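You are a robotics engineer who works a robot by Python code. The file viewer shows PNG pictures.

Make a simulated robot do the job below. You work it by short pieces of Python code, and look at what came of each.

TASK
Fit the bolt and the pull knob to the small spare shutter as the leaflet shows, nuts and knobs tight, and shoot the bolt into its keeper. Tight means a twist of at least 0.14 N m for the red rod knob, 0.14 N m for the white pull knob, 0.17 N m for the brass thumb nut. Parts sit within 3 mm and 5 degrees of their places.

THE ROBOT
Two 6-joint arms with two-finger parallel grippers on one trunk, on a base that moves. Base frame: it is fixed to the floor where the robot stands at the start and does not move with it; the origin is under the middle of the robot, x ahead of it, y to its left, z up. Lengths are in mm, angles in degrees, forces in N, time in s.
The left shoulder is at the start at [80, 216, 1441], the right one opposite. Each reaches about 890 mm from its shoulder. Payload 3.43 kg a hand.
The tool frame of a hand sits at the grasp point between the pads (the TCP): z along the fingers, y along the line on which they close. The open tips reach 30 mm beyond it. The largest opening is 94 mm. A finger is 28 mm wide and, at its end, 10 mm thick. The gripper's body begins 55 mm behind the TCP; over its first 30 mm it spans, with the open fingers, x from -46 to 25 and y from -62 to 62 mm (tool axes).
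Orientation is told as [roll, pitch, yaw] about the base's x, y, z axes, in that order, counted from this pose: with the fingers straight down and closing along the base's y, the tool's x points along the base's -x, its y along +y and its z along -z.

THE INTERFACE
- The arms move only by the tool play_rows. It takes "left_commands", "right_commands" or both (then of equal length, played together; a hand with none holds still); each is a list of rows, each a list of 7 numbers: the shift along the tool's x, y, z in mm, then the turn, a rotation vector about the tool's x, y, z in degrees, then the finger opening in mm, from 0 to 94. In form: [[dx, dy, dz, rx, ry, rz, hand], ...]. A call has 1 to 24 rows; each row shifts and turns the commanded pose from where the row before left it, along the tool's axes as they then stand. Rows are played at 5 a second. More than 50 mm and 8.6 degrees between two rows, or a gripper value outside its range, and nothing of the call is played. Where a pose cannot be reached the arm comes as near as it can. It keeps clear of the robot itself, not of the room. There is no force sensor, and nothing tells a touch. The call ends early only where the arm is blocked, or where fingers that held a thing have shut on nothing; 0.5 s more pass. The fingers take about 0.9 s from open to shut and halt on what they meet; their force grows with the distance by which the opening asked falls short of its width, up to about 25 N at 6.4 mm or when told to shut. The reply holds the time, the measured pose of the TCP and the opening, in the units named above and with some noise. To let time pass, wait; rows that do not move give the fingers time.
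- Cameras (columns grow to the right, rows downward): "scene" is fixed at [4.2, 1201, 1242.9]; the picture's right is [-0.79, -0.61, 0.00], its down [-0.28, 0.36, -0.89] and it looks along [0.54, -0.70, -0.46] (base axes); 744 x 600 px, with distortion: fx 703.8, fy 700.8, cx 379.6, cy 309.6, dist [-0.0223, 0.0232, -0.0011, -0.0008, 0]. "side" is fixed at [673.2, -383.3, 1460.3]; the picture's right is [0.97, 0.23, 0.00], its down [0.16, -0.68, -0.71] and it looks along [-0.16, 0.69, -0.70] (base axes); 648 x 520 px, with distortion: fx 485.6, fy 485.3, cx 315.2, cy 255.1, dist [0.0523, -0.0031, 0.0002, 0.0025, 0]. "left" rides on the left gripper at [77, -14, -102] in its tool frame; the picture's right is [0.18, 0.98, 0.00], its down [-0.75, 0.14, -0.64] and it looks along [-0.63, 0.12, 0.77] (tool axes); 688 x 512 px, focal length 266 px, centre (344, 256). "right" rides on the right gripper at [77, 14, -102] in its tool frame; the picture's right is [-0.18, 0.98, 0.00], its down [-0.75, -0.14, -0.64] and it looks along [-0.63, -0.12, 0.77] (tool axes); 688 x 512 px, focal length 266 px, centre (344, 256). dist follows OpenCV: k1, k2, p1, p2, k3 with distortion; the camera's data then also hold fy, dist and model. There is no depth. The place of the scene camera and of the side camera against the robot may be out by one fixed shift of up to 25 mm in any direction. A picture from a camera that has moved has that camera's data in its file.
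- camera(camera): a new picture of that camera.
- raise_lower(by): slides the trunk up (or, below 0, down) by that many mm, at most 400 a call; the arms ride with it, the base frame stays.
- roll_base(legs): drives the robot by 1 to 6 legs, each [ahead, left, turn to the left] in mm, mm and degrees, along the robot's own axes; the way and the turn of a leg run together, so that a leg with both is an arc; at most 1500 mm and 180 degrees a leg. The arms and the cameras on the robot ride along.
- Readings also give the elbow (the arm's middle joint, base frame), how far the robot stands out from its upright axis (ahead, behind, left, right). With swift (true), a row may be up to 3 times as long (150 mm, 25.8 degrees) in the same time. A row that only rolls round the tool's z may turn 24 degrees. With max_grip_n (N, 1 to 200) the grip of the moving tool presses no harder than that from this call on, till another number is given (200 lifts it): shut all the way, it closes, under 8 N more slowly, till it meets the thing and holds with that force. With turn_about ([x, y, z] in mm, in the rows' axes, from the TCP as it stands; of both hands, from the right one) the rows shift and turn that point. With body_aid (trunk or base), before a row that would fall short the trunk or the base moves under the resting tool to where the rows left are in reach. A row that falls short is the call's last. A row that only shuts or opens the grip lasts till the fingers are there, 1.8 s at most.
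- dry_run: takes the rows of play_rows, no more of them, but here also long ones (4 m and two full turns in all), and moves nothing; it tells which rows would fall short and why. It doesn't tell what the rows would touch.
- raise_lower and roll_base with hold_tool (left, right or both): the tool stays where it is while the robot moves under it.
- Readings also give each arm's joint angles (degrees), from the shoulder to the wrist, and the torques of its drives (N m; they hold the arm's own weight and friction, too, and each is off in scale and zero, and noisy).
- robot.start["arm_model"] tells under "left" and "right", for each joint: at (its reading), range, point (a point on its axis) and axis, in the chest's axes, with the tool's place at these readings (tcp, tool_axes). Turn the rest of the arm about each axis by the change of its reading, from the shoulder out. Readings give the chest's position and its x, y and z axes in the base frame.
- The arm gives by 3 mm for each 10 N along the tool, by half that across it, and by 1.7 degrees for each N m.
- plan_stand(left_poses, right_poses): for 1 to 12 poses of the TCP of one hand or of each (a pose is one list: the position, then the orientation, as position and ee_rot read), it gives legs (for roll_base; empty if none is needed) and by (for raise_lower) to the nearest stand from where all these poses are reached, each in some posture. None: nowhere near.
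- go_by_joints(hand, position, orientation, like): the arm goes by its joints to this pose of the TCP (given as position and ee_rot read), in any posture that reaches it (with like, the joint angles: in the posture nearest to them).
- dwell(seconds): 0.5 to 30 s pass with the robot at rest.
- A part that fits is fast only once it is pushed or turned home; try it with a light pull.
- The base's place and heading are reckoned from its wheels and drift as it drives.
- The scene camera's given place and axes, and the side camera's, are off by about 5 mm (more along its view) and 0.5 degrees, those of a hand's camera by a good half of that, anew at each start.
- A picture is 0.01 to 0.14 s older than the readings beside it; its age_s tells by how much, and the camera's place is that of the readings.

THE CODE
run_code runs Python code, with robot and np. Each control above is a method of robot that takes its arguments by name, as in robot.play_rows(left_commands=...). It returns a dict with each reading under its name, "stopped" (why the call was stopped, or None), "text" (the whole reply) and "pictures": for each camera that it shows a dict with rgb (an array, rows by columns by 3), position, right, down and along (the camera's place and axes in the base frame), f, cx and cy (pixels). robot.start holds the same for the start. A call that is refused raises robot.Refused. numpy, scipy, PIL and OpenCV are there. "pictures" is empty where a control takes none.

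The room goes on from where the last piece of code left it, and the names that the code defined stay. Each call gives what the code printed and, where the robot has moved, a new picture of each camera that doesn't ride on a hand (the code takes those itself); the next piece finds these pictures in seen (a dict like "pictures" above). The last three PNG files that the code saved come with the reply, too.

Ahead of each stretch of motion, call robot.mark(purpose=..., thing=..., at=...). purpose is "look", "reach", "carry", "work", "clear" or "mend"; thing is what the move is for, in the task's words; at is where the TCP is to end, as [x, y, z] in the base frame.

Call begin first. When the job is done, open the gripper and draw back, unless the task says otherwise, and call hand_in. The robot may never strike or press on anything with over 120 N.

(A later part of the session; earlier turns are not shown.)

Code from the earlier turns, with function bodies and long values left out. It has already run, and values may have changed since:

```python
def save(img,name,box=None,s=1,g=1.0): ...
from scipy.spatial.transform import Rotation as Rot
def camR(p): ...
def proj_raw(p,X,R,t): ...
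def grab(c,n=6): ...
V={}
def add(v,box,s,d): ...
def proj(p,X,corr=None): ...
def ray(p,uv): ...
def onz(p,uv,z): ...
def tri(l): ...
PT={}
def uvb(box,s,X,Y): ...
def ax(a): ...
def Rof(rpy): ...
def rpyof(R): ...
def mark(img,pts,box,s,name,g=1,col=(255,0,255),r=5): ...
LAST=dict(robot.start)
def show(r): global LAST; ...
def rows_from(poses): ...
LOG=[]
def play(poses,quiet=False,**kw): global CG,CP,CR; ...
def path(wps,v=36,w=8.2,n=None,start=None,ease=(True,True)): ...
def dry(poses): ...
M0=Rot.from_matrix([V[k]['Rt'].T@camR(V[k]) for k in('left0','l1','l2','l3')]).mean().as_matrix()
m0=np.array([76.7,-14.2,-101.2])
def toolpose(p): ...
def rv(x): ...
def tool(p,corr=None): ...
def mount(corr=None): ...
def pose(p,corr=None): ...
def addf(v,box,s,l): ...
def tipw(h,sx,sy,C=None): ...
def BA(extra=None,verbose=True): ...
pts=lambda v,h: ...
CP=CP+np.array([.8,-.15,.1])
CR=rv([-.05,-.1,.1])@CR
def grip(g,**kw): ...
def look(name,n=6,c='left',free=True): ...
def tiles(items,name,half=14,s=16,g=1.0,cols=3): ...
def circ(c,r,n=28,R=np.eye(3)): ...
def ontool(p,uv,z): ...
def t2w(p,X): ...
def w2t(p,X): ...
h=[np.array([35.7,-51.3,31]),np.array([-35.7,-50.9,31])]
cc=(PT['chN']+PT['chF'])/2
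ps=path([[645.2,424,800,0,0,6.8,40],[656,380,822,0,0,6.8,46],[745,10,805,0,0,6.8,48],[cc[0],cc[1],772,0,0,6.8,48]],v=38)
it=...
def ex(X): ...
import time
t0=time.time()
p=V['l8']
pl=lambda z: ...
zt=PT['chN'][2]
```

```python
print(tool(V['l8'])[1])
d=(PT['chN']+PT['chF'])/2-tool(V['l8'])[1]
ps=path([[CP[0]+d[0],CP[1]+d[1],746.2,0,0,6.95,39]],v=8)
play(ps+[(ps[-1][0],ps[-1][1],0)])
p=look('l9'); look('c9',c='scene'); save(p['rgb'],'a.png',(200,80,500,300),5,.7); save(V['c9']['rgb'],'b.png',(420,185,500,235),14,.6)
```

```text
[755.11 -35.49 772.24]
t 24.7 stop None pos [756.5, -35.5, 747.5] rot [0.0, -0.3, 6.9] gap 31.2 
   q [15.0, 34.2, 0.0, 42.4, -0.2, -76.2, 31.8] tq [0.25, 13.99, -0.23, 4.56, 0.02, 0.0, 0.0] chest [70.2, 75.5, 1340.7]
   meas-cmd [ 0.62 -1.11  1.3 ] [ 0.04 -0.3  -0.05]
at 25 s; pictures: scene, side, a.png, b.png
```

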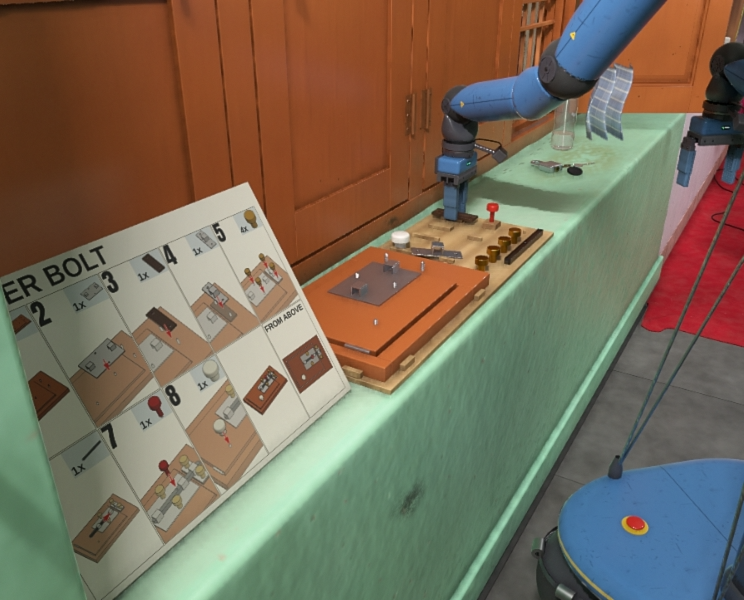

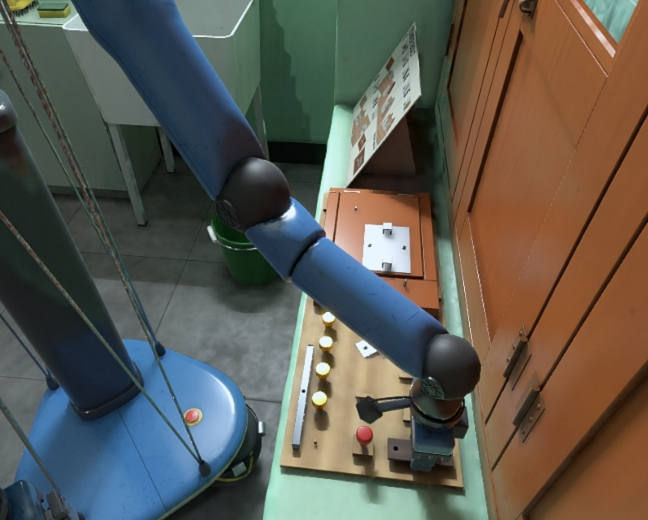

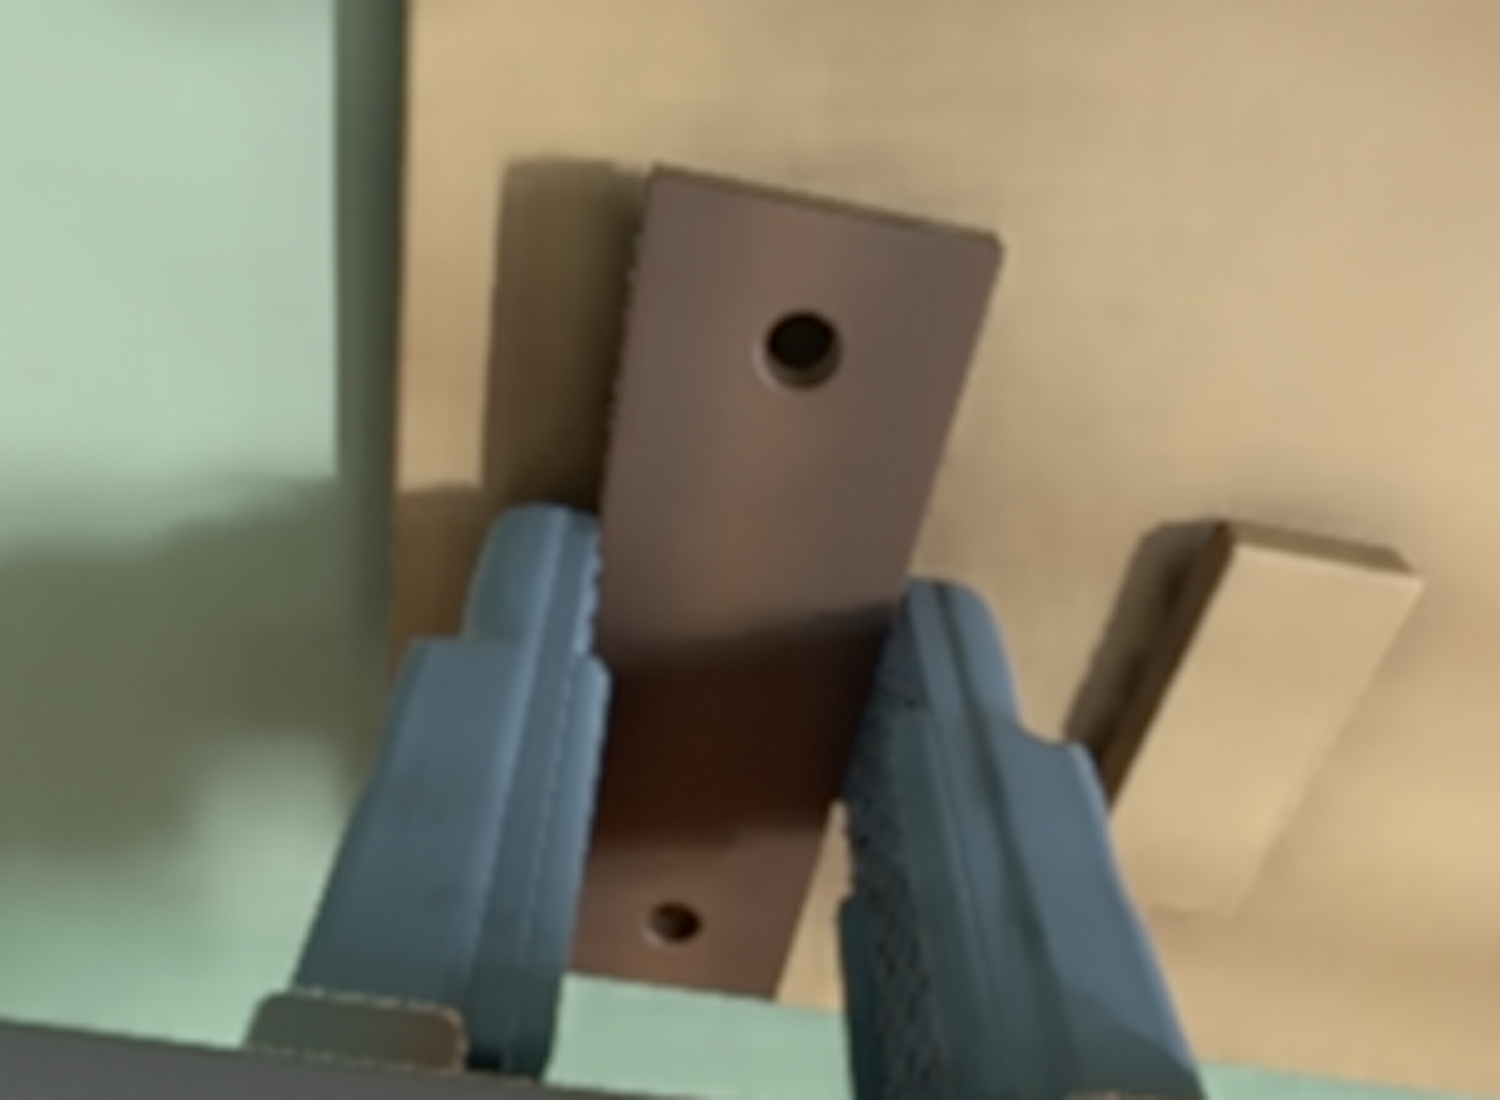

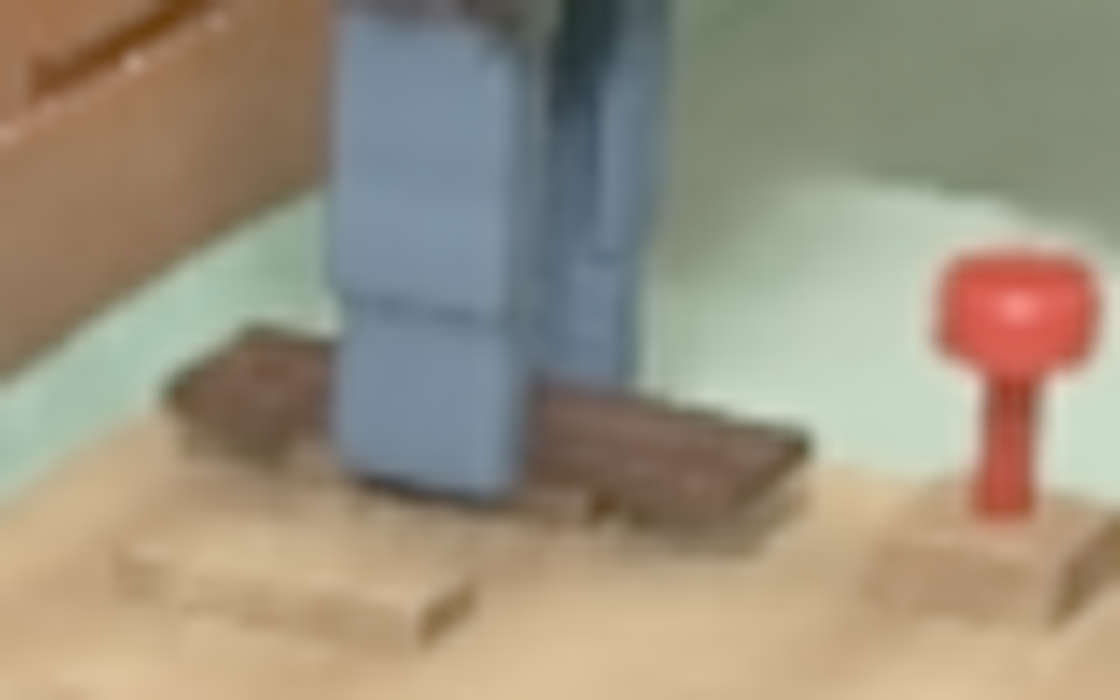

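```python
p=V['l9']
for z in (25,26,27):
    h=[ontool(p,uvb((200,80),5,*q),z) for q in [(800,351),(672,925)]]; print(z,h,np.linalg.norm(h[0]-h[1]))
h=[ontool(p,uvb((200,80),5,*q),25.8) for q in [(800,351),(672,925)]]
kc=(PT['sKN']+PT['sKF'])/2; hy=np.degrees(np.arctan2((h[1]-h[0])[1],(h[0]-h[1])[0])); yaw=6.95-hy
tg=kc-Rof([0,0,yaw])@((h[0]+h[1])/2); print(kc,hy,tg)
robot.mark(purpose='carry',thing='brown packer',at=[tg[0],tg[1],768])
play(path([[CP[0]-1,CP[1]+3,778,0,0,6.9,0],[742,30,803,0,0,6.9,0],[670,255,803,0,0,yaw,0],[tg[0]-.3,tg[1]+.3,782.5,0,0,yaw,0]],v=36))
p=look('l10'); look('s10',c='side'); look('c10',c='scene')
print([t2w(p,x) for x in h])
it=[(V[v],proj(V[v],t2w(p,x))[0],[proj(V[v],t2w(p,circ(x,3.9))),proj(V[v],circ(PT[k],2.4))]) for x,k in zip(h,('sKN','sKF')) for v in('l10','s10','c10')]
it+=[(p,proj(p,PT[k])[0],[proj(p,circ(PT[k],2.3)),proj(p,circ(np.r_[PT[k][:2],740],3))]) for k in('sPN','sPF')]
tiles(it,'a.png',g=.6,s=13); save(p['rgb'],'b.png',s=2)
```

```text
25 [array([35.98, -0.29, 25.  ]), array([-35.84,  -0.37,  25.  ])] 71.816912125402
26 [array([35.66, -0.18, 26.  ]), array([-36.74,  -0.25,  26.  ])] 72.39607071896344
27 [array([35.34, -0.06, 27.  ]), array([-37.64,  -0.14,  27.  ])] 72.97522931252489
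[663.26 278.51 748.82] -0.060036284745815724 [662.81 278.7  774.62]
t 27.9 stop None pos [662.4, 278.5, 782.9] rot [0.1, -0.1, 6.8] gap 30.9 
   q [52.7, 7.2, 0.0, 89.8, -0.2, -96.8, -5.9] tq [-0.06, 8.49, -0.13, 4.76, 0.01, 0.02, 0.03] chest [70.1, 75.6, 1340.7]
   meas-cmd [-0.11 -0.5   0.4 ] [ 0.11 -0.09 -0.21]
[array([626.99, 274.15, 756.78]), array([698.75, 282.75, 756.87])]
boxes [(346, 136), (354, 259), (409, 243), (320, 251), (392, 262), (372, 235), (524, 167), (458, 262)] tile 364
at 28 s; pictures: scene, side, a.png, b.png
```

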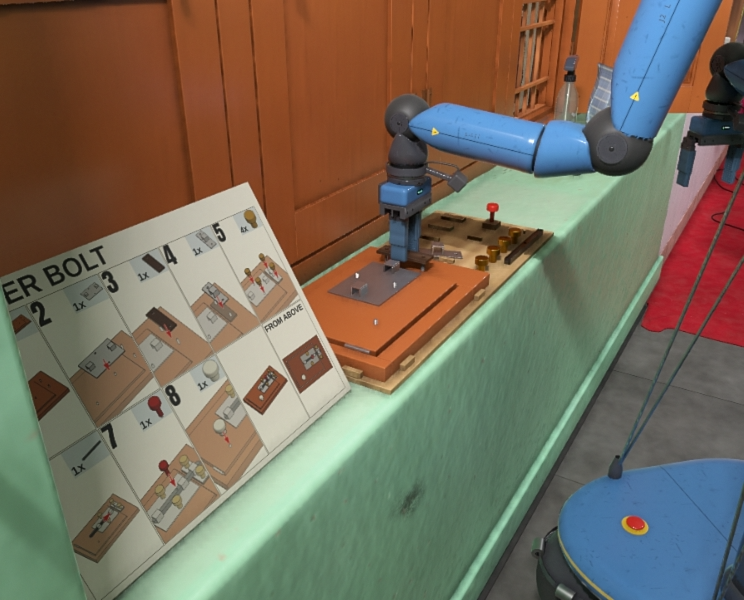

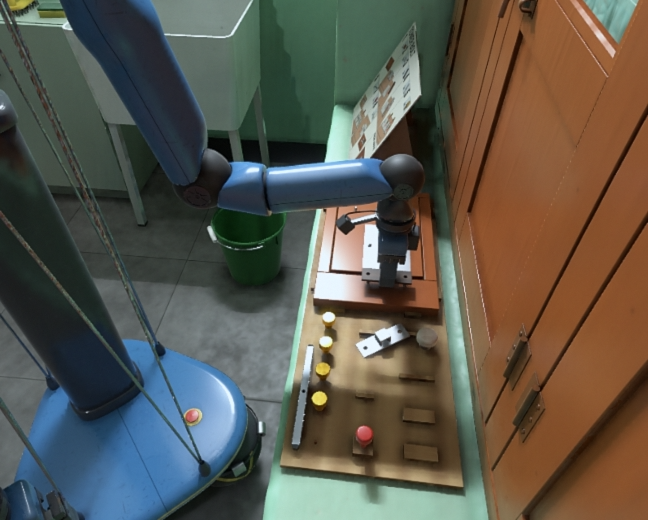

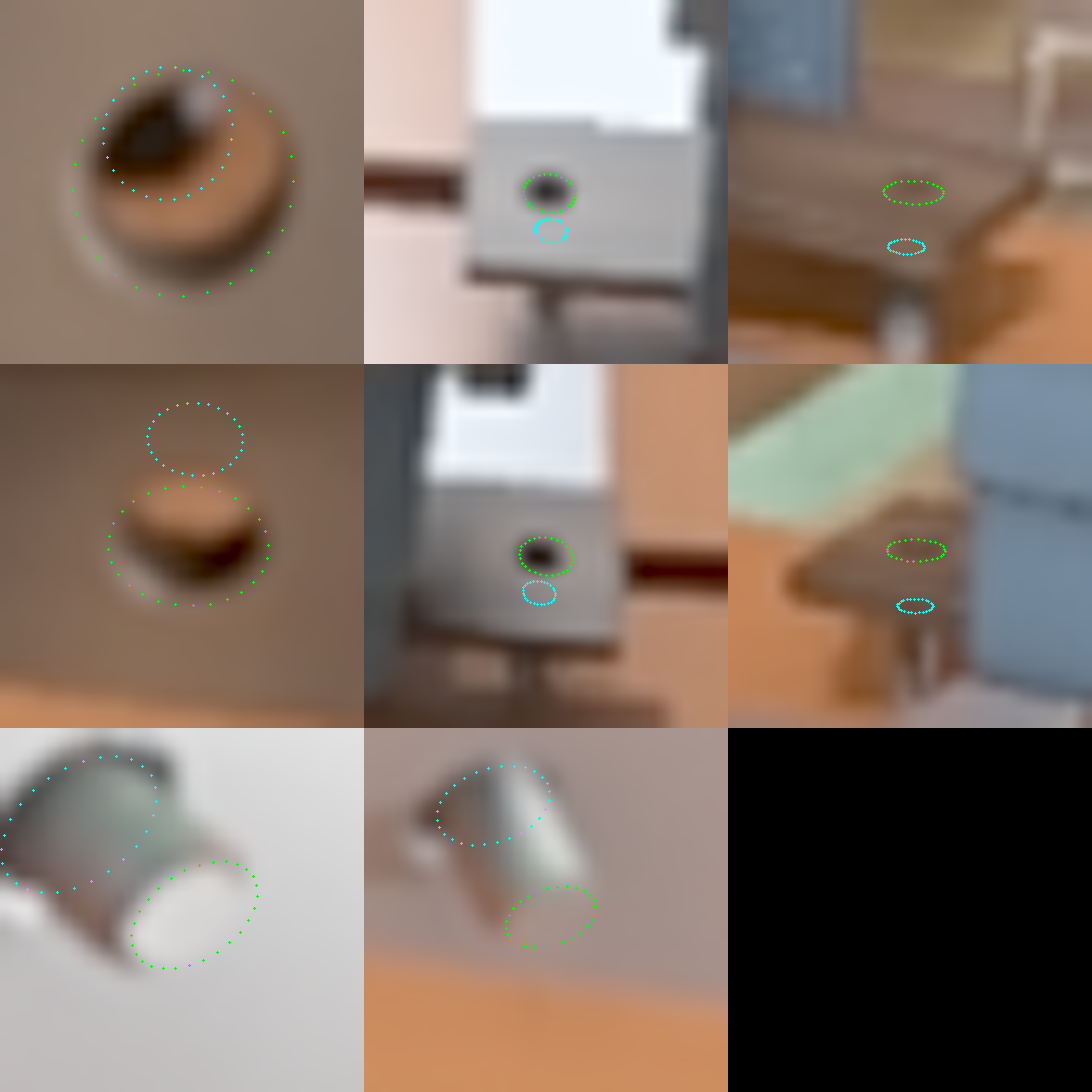

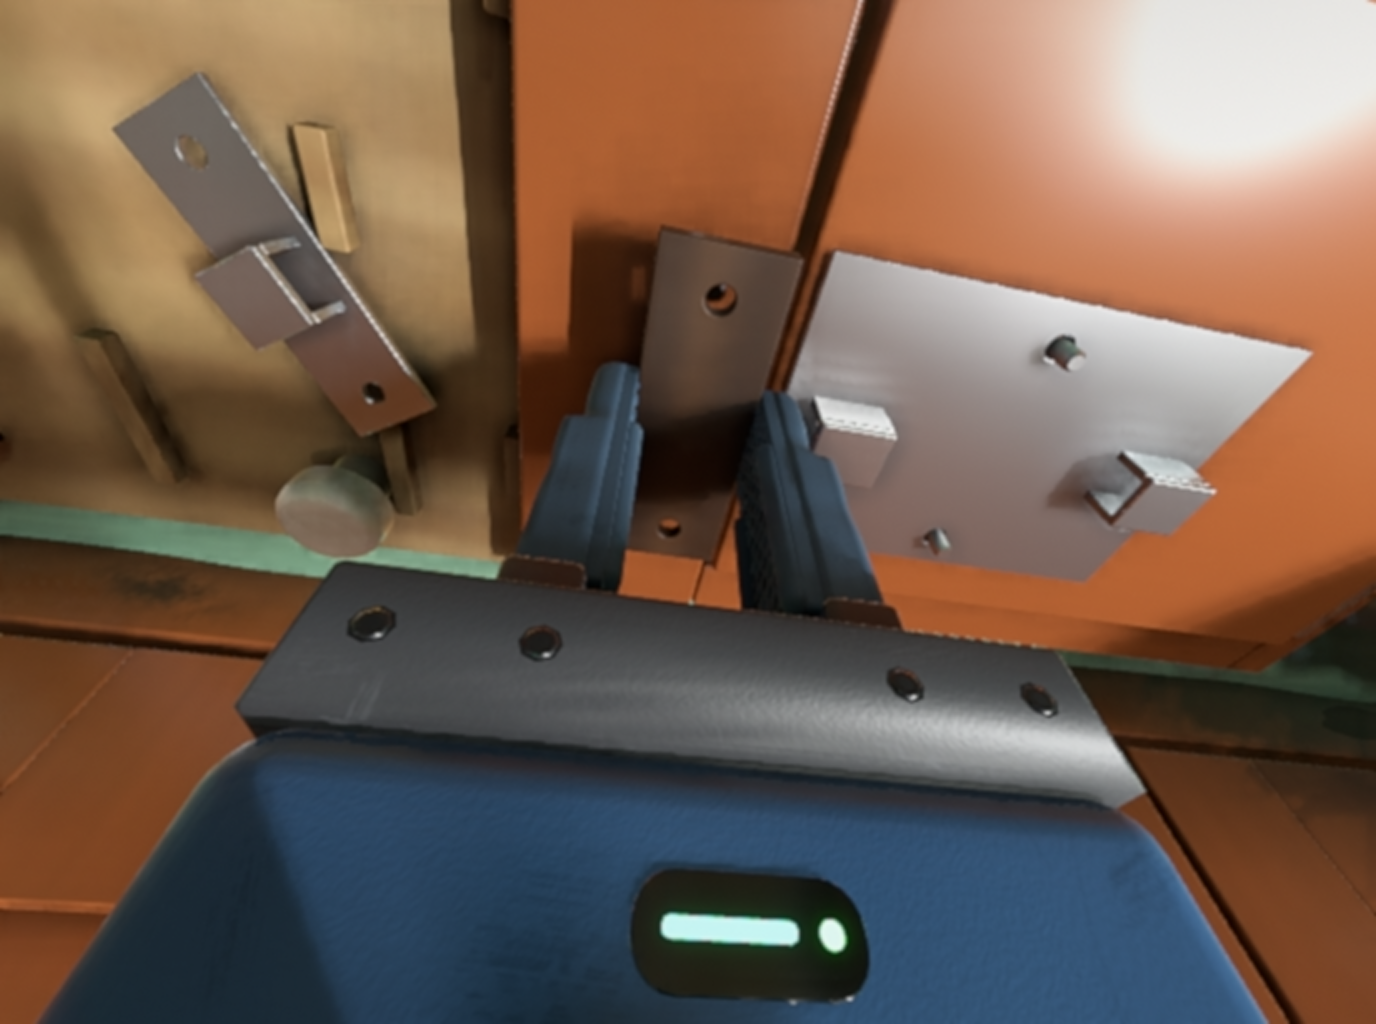

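```python
play(path([[CP[0],CP[1]-.15,767.4,0,0,yaw,0]],v=4))
p=look('l11'); look('s11',c='side'); look('c11',c='scene')
save(p['rgb'],'a.png',(200,80,500,300),5,.7); save(V['l10']['rgb'],'b.png',(40,20,250,290),5,.8); save(V['l10']['rgb'],'c.png',(380,110,670,310),5,1)
```

```text
t 29.2 stop None pos [664.3, 279.1, 768.4] rot [0.1, -0.1, 6.8] gap 30.9 
   q [52.6, 7.4, 0.0, 87.1, -0.2, -94.2, -5.9] tq [-0.46, 8.03, -0.2, 3.99, 0.21, -0.07, 0.03] chest [70.1, 75.6, 1340.7]
   meas-cmd [1.79 0.25 1.  ] [ 0.11 -0.09 -0.21]
at 29 s; pictures: scene, side, a.png, b.png, c.png
```

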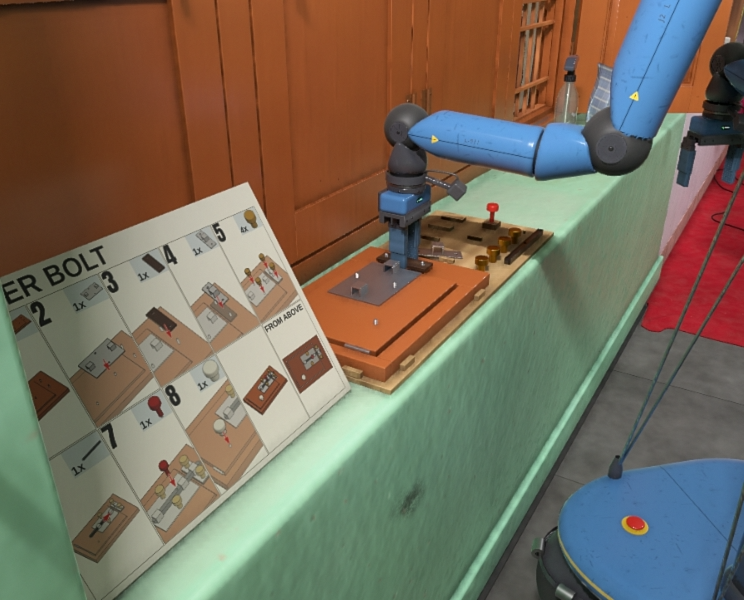

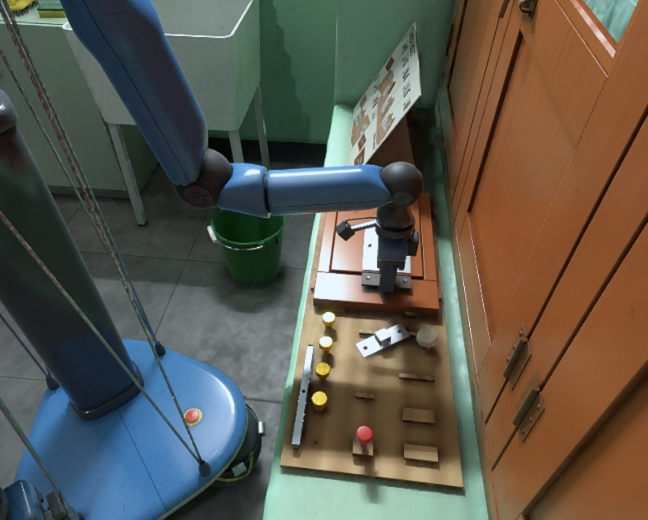

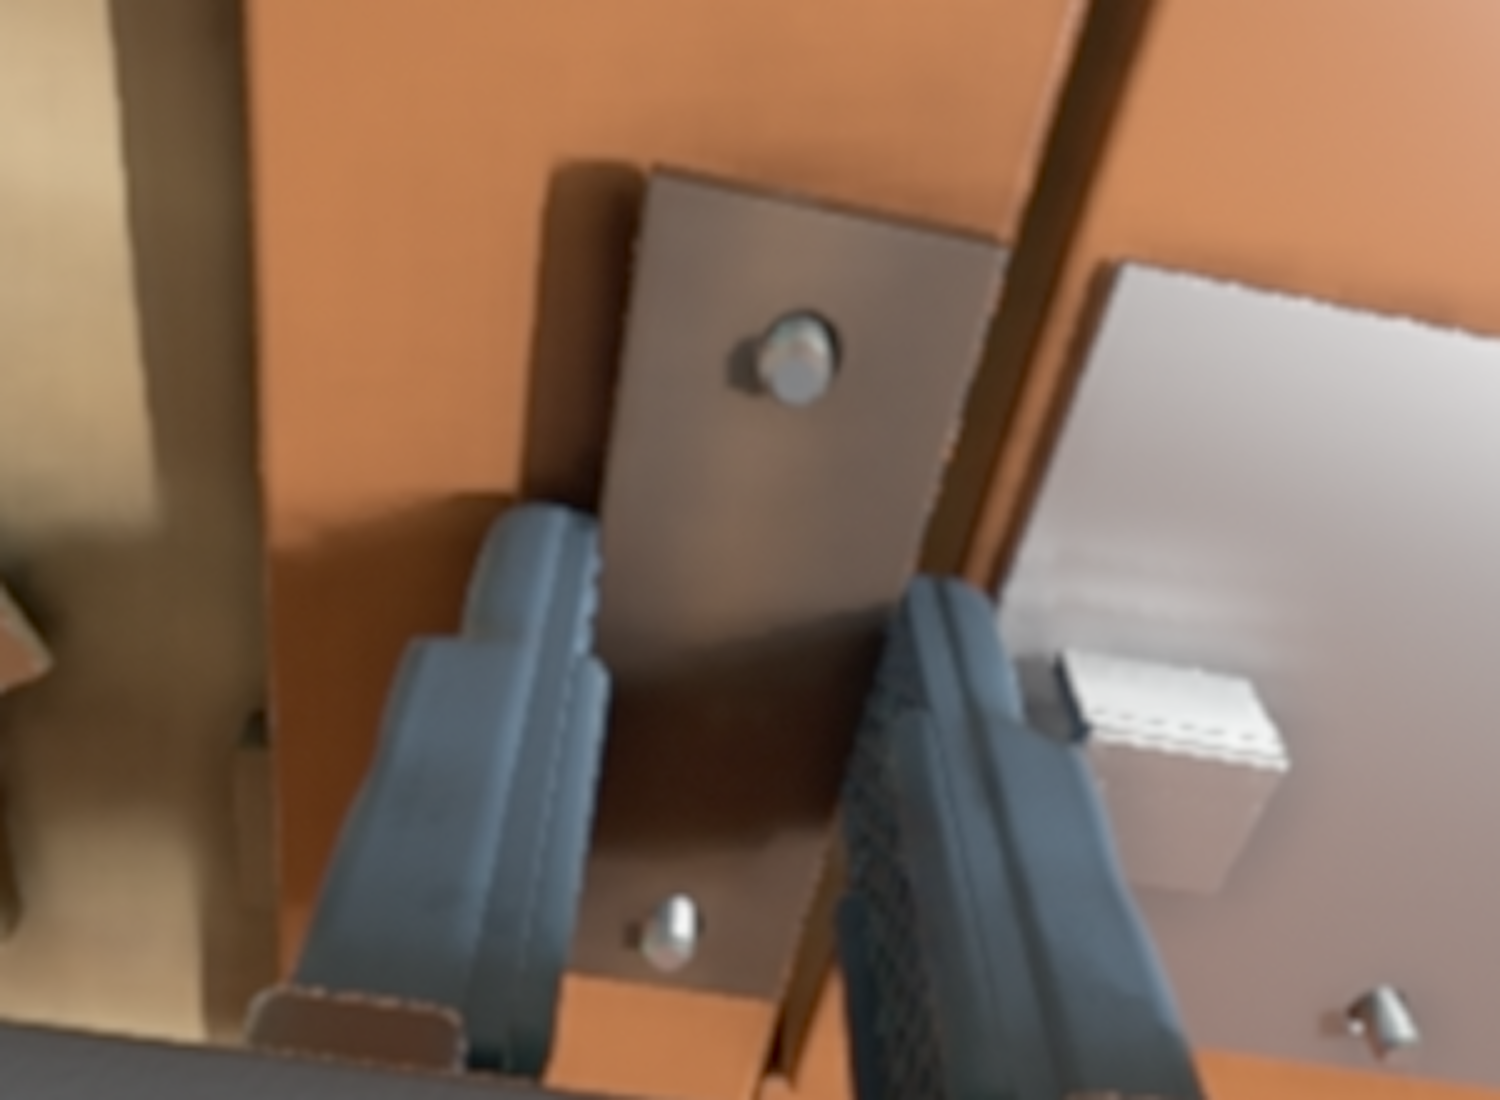

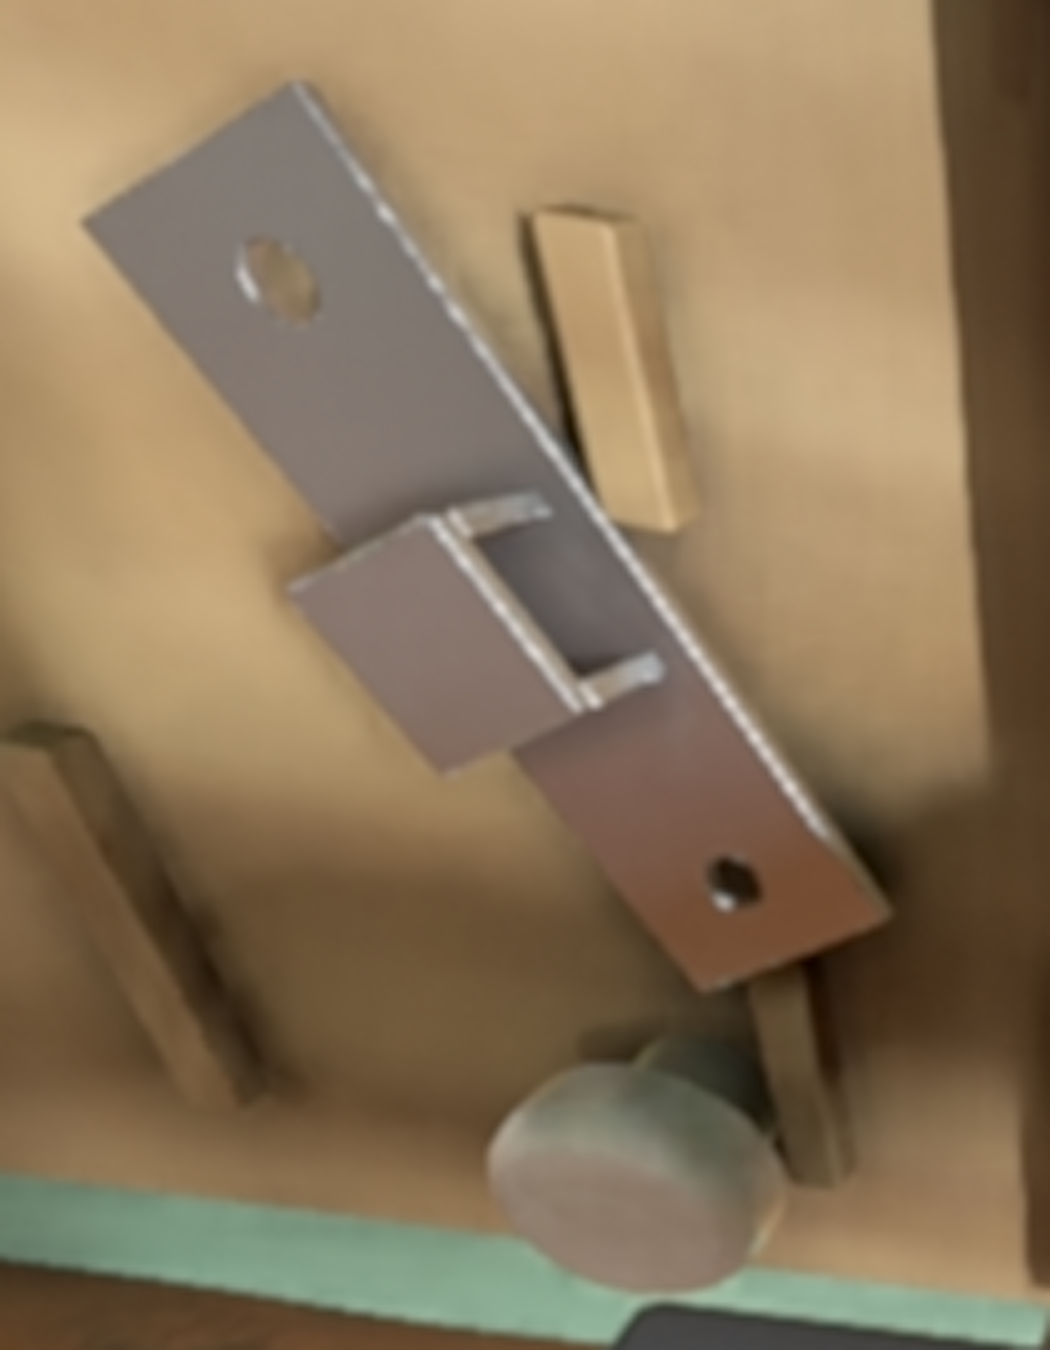

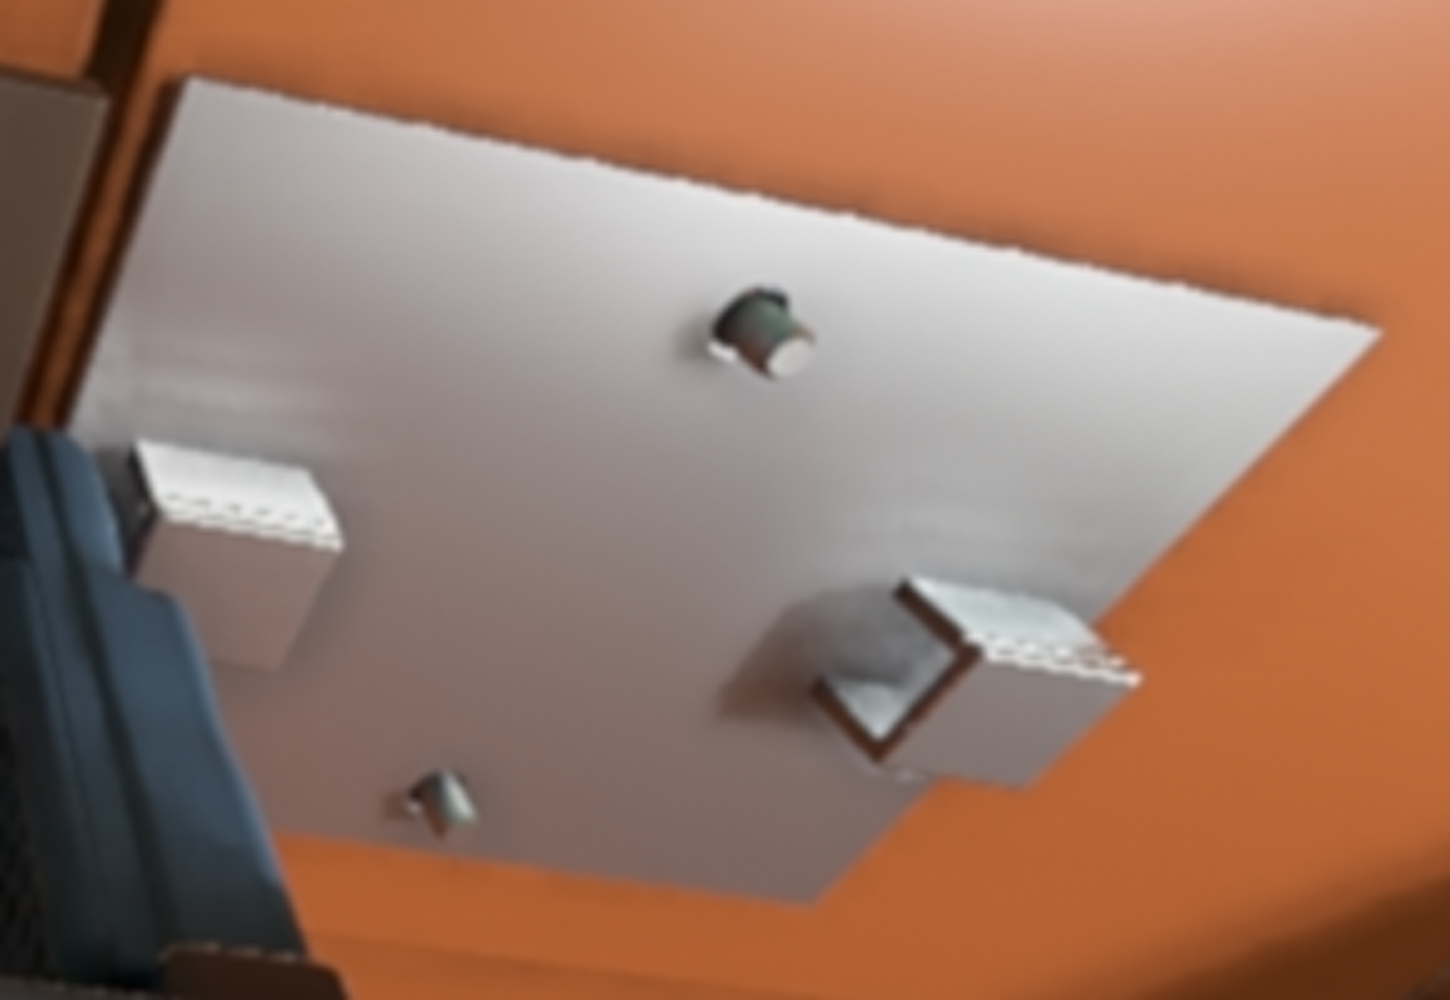

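```python
def retool(p):
    Rc,pc_=p['cmd']; w=[.3,.1,.6] if p.get('free',True) else [.45,.15,1e-6]
    R=Rot.from_matrix([p['Rt'],camR(p)@M0.T,Rc]).mean(w).as_matrix()
    p['T']=(R,np.average([p['tcp'],p['position']-R@m0,pc_],0,w))
def look(name,n=6,c='left',free=True):
    p=grab(c,n); p['tcp']=np.array(LAST['left_position']); p['Rt']=Rof(LAST['left_ee_rot']); p['gap']=LAST['left_finger_gap']; p['cmd']=(CR.copy(),CP.copy()); V[name]=p; p['free']=free
    if c=='left': retool(p); p['d']=np.zeros(6)
    return p
def look3(i,**k):
    look('s%s'%i,c='side'); look('c%s'%i,c='scene'); V['s%s'%i]['hand']=V['c%s'%i]['hand']='l%s'%i; return look('l%s'%i,**k)
o=np.array([.4,-.35,.7]); oR=rv([.14,-.15,-.04])
CP=CP+o; CR=oR@CR
for k,p in V.items():
    if p['cam']=='left' and 'cmd' in p: p['cmd']=(oR@p['cmd'][0],p['cmd'][1]+o); retool(p)
NLOG0=len(LOG)
add('l10',(40,20),5,dict(kNM=(81,221),kNP=(296,82),kFP=(885,914),kFM=(703,993),khN=(278,280),khF=(735,883),lkNP=(428,516),lkNM=(289,589),lkFM=(444,775),lkFP=(578,713),white=(622,1218)))
add('l10',(380,110),5,dict(sPN=(790,357),sPF=(455,822),PNM=(191,78),PNP=(1385,329),PFP=(812,906)))
add('l11',(200,80),5,dict(sKN=(797,383),sKF=(667,954),PNM=(1121,263)))
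add('l7',(0,0),2,dict(PNM=(138,115),PNP=(811,255)))
BA(ex,False)
for k in ['kNM','kNP','kFP','kFM','khN','khF','lkNM','lkNP','lkFP','lkFM','PNM','PNP','white','sKN','sKF','sPN','sPF','sW']: print(k,PT[k])
K=np.array([PT[k] for k in ['kNM','kNP','kFP','kFM','khN','khF']]); Km=np.array([[-47,-15.5,0],[-47,15.5,0],[47,15.5,0],[47,-15.5,0],[-35.7,0,0],[35.7,0,0]])
Rk,e=Rot.align_vectors(K-K.mean(0),Km); print(K.mean(0),Rk.as_euler('xyz',degrees=True),e)
for k in ['lkNM','lkNP','lkFP','lkFM']: print(k,Rk.inv().apply(PT[k]-K.mean(0)))
```

```text
scene [ 12.47  -4.86 -17.77   0.16   0.3   -0.13] [2.25 1.73 2.   0.08 0.09 0.1 ]
side [  9.04   2.16 -16.67   0.3   -0.26   0.24] [2.62 1.34 2.25 0.13 0.15 0.13]
left [-0.9  -0.67  2.   -0.37 -0.07 -0.2 ] [0.37 0.23 0.65 0.08 0.07 0.06]
right [ 2.56  2.31  0.73 -0.26 -0.28 -0.65] [1.5  1.37 1.37 0.18 0.17 0.12]
base [-0.   -0.97 -0.02] [0.88 1.18 0.09]
fing [ 0.67  1.56 -0.08] [0.14 0.32 0.49]
left0 [-0.06 -0.06  0.2  -0.02 -0.02 -0.02]
l2 [-0.11  0.07 -0.08  0.04 -0.    0.04]
l1 [ 0.27 -0.26 -0.12 -0.02 -0.06 -0.  ]
l3 [-0.17 -0.11  0.03 -0.12  0.05 -0.12]
l5 [ 0.09  0.21 -0.07 -0.04 -0.01 -0.02]
l4 [ 0.26 -0.05 -0.27 -0.   -0.02 -0.  ]
l6 [ 0.19  0.01 -0.21 -0.04 -0.05  0.03]
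l7 [-0.05 -0.    0.53 -0.02 -0.02  0.02]
l8 [-0.11  0.15 -0.08  0.01  0.    0.01]
l10 [-0.11 -0.31  0.13  0.05  0.01  0.01]
l11 [-0.27  0.29  0.03  0.01 -0.01 -0.  ]
rms 0.5456111517319151 [('side0', 'tNM', array([-0.51, -1.01])), ('scene0', 'khN', array([-1.35, -0.33])), ('scene0', 'kFM', array([-1.07, -0.77])), ('left0', 'sPN', array([-1.06,  1.06])), ('left0', 'sPF', array([-1.03,  0.49])), ('left0', 'sW', array([1.02, 0.55])), ('l2', 'white', array([0.87, 0.87])), ('l1', 'lkNP', array([-1.11, -0.17])), ('l7', 'sPF', array([-0.44, -0.91])), ('l10', 'lkFP', array([-0.17, -1.18])), ('l10', 'white', array([-0.09, -1.97])), ('l10', 'sPF', array([0.56, 1.16])), ('left0', ('F', -1, 1), array([-0.38,  1.5 ]))]
kNM [648.23 114.42 710.68]
kNP [628.42 139.04 710.82]
kFP [702.14 198.54 719.31]
kFM [721.9  174.13 720.31]
khN [647.   133.85 712.28]
khF [702.84 178.91 719.46]
lkNM [672.18 140.57 730.94]
lkNP [658.99 157.32 732.39]
lkFP [674.98 170.06 733.63]
lkFM [688.26 153.92 733.16]
PNM [612.34 299.77 740.03]
PNP [595.41 437.22 741.44]
white [749.08 169.38 739.1 ]
sKN [628.02 274.07 748.94]
sKF [698.91 282.68 748.84]
sPN [616.26 370.29 748.93]
sPF [687.22 378.92 748.73]
sW [565.93 484.6  746.15]
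[675.09 156.48 715.48] [-0.78 -5.52 38.95] 1.7150224661980074
lkNM [-10.71 -10.77  16.43]
lkNP [-10.31  10.53  18.13]
lkFP [10.16 10.39 17.4 ]
lkFM [ 10.29 -10.5   16.63]
at 29 s; pictures: none, as the robot has not moved
```

```python
kc0=K.mean(0)
for q in [(665,528),(610,522),(612,225)]: print('batten',Rk.inv().apply(onz(V['l10'],uvb((40,20),5,*q),716.5)-kc0))
e=[-0.5,-5.5,38.95]; n=Rot.from_euler('xyz',e,degrees=True).apply([0,0,1])
robot.mark(purpose='clear',thing='brown packer',at=[663,278,795])
grip(35)
robot.mark(purpose='reach',thing='keeper',at=list(kc0+32.5*n))
play(path([[CP[0],CP[1]-1,793,0,0,8,35],[666,225,800,-.2,-3,24,36],[*(kc0+58*n),*e,36]],v=25))
p=look3(12); save(p['rgb'],'a.png',(200,80,500,300),5,.8); save(V['c12']['rgb'],'b.png',(340,200,480,310),9,.7); save(p['rgb'],'c.png',s=2)
```

```text
batten [-2.02 22.73  1.53]
batten [-4.8  17.32  1.73]
batten [-26.04  39.1    4.07]
t 30.2 stop None pos [664.2, 278.9, 768.4] rot [0.2, 0.0, 6.8] gap 34.5 
   q [52.5, 7.4, 0.0, 87.0, -0.3, -94.3, -5.8] tq [0.73, 9.01, -0.22, 4.57, -0.18, 0.05, 0.0] chest [69.9, 75.8, 1340.7]
   meas-cmd [1.29 0.4  0.3 ] [ 0.06  0.17 -0.17]
t 32.4 stop None pos [671.2, 153.7, 773.0] rot [-0.3, -5.3, 38.9] gap 35.1 
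   q [32.9, 5.1, 0.0, 90.5, -3.6, -91.6, 45.5] tq [0.48, 8.42, -0.19, 4.52, 0.02, 0.16, -0.06] chest [70.1, 75.7, 1340.7]
   meas-cmd [ 0.75  0.32 -0.21] [ 0.03  0.28 -0.03]
at 32 s; pictures: scene, side, a.png, b.png, c.png
```

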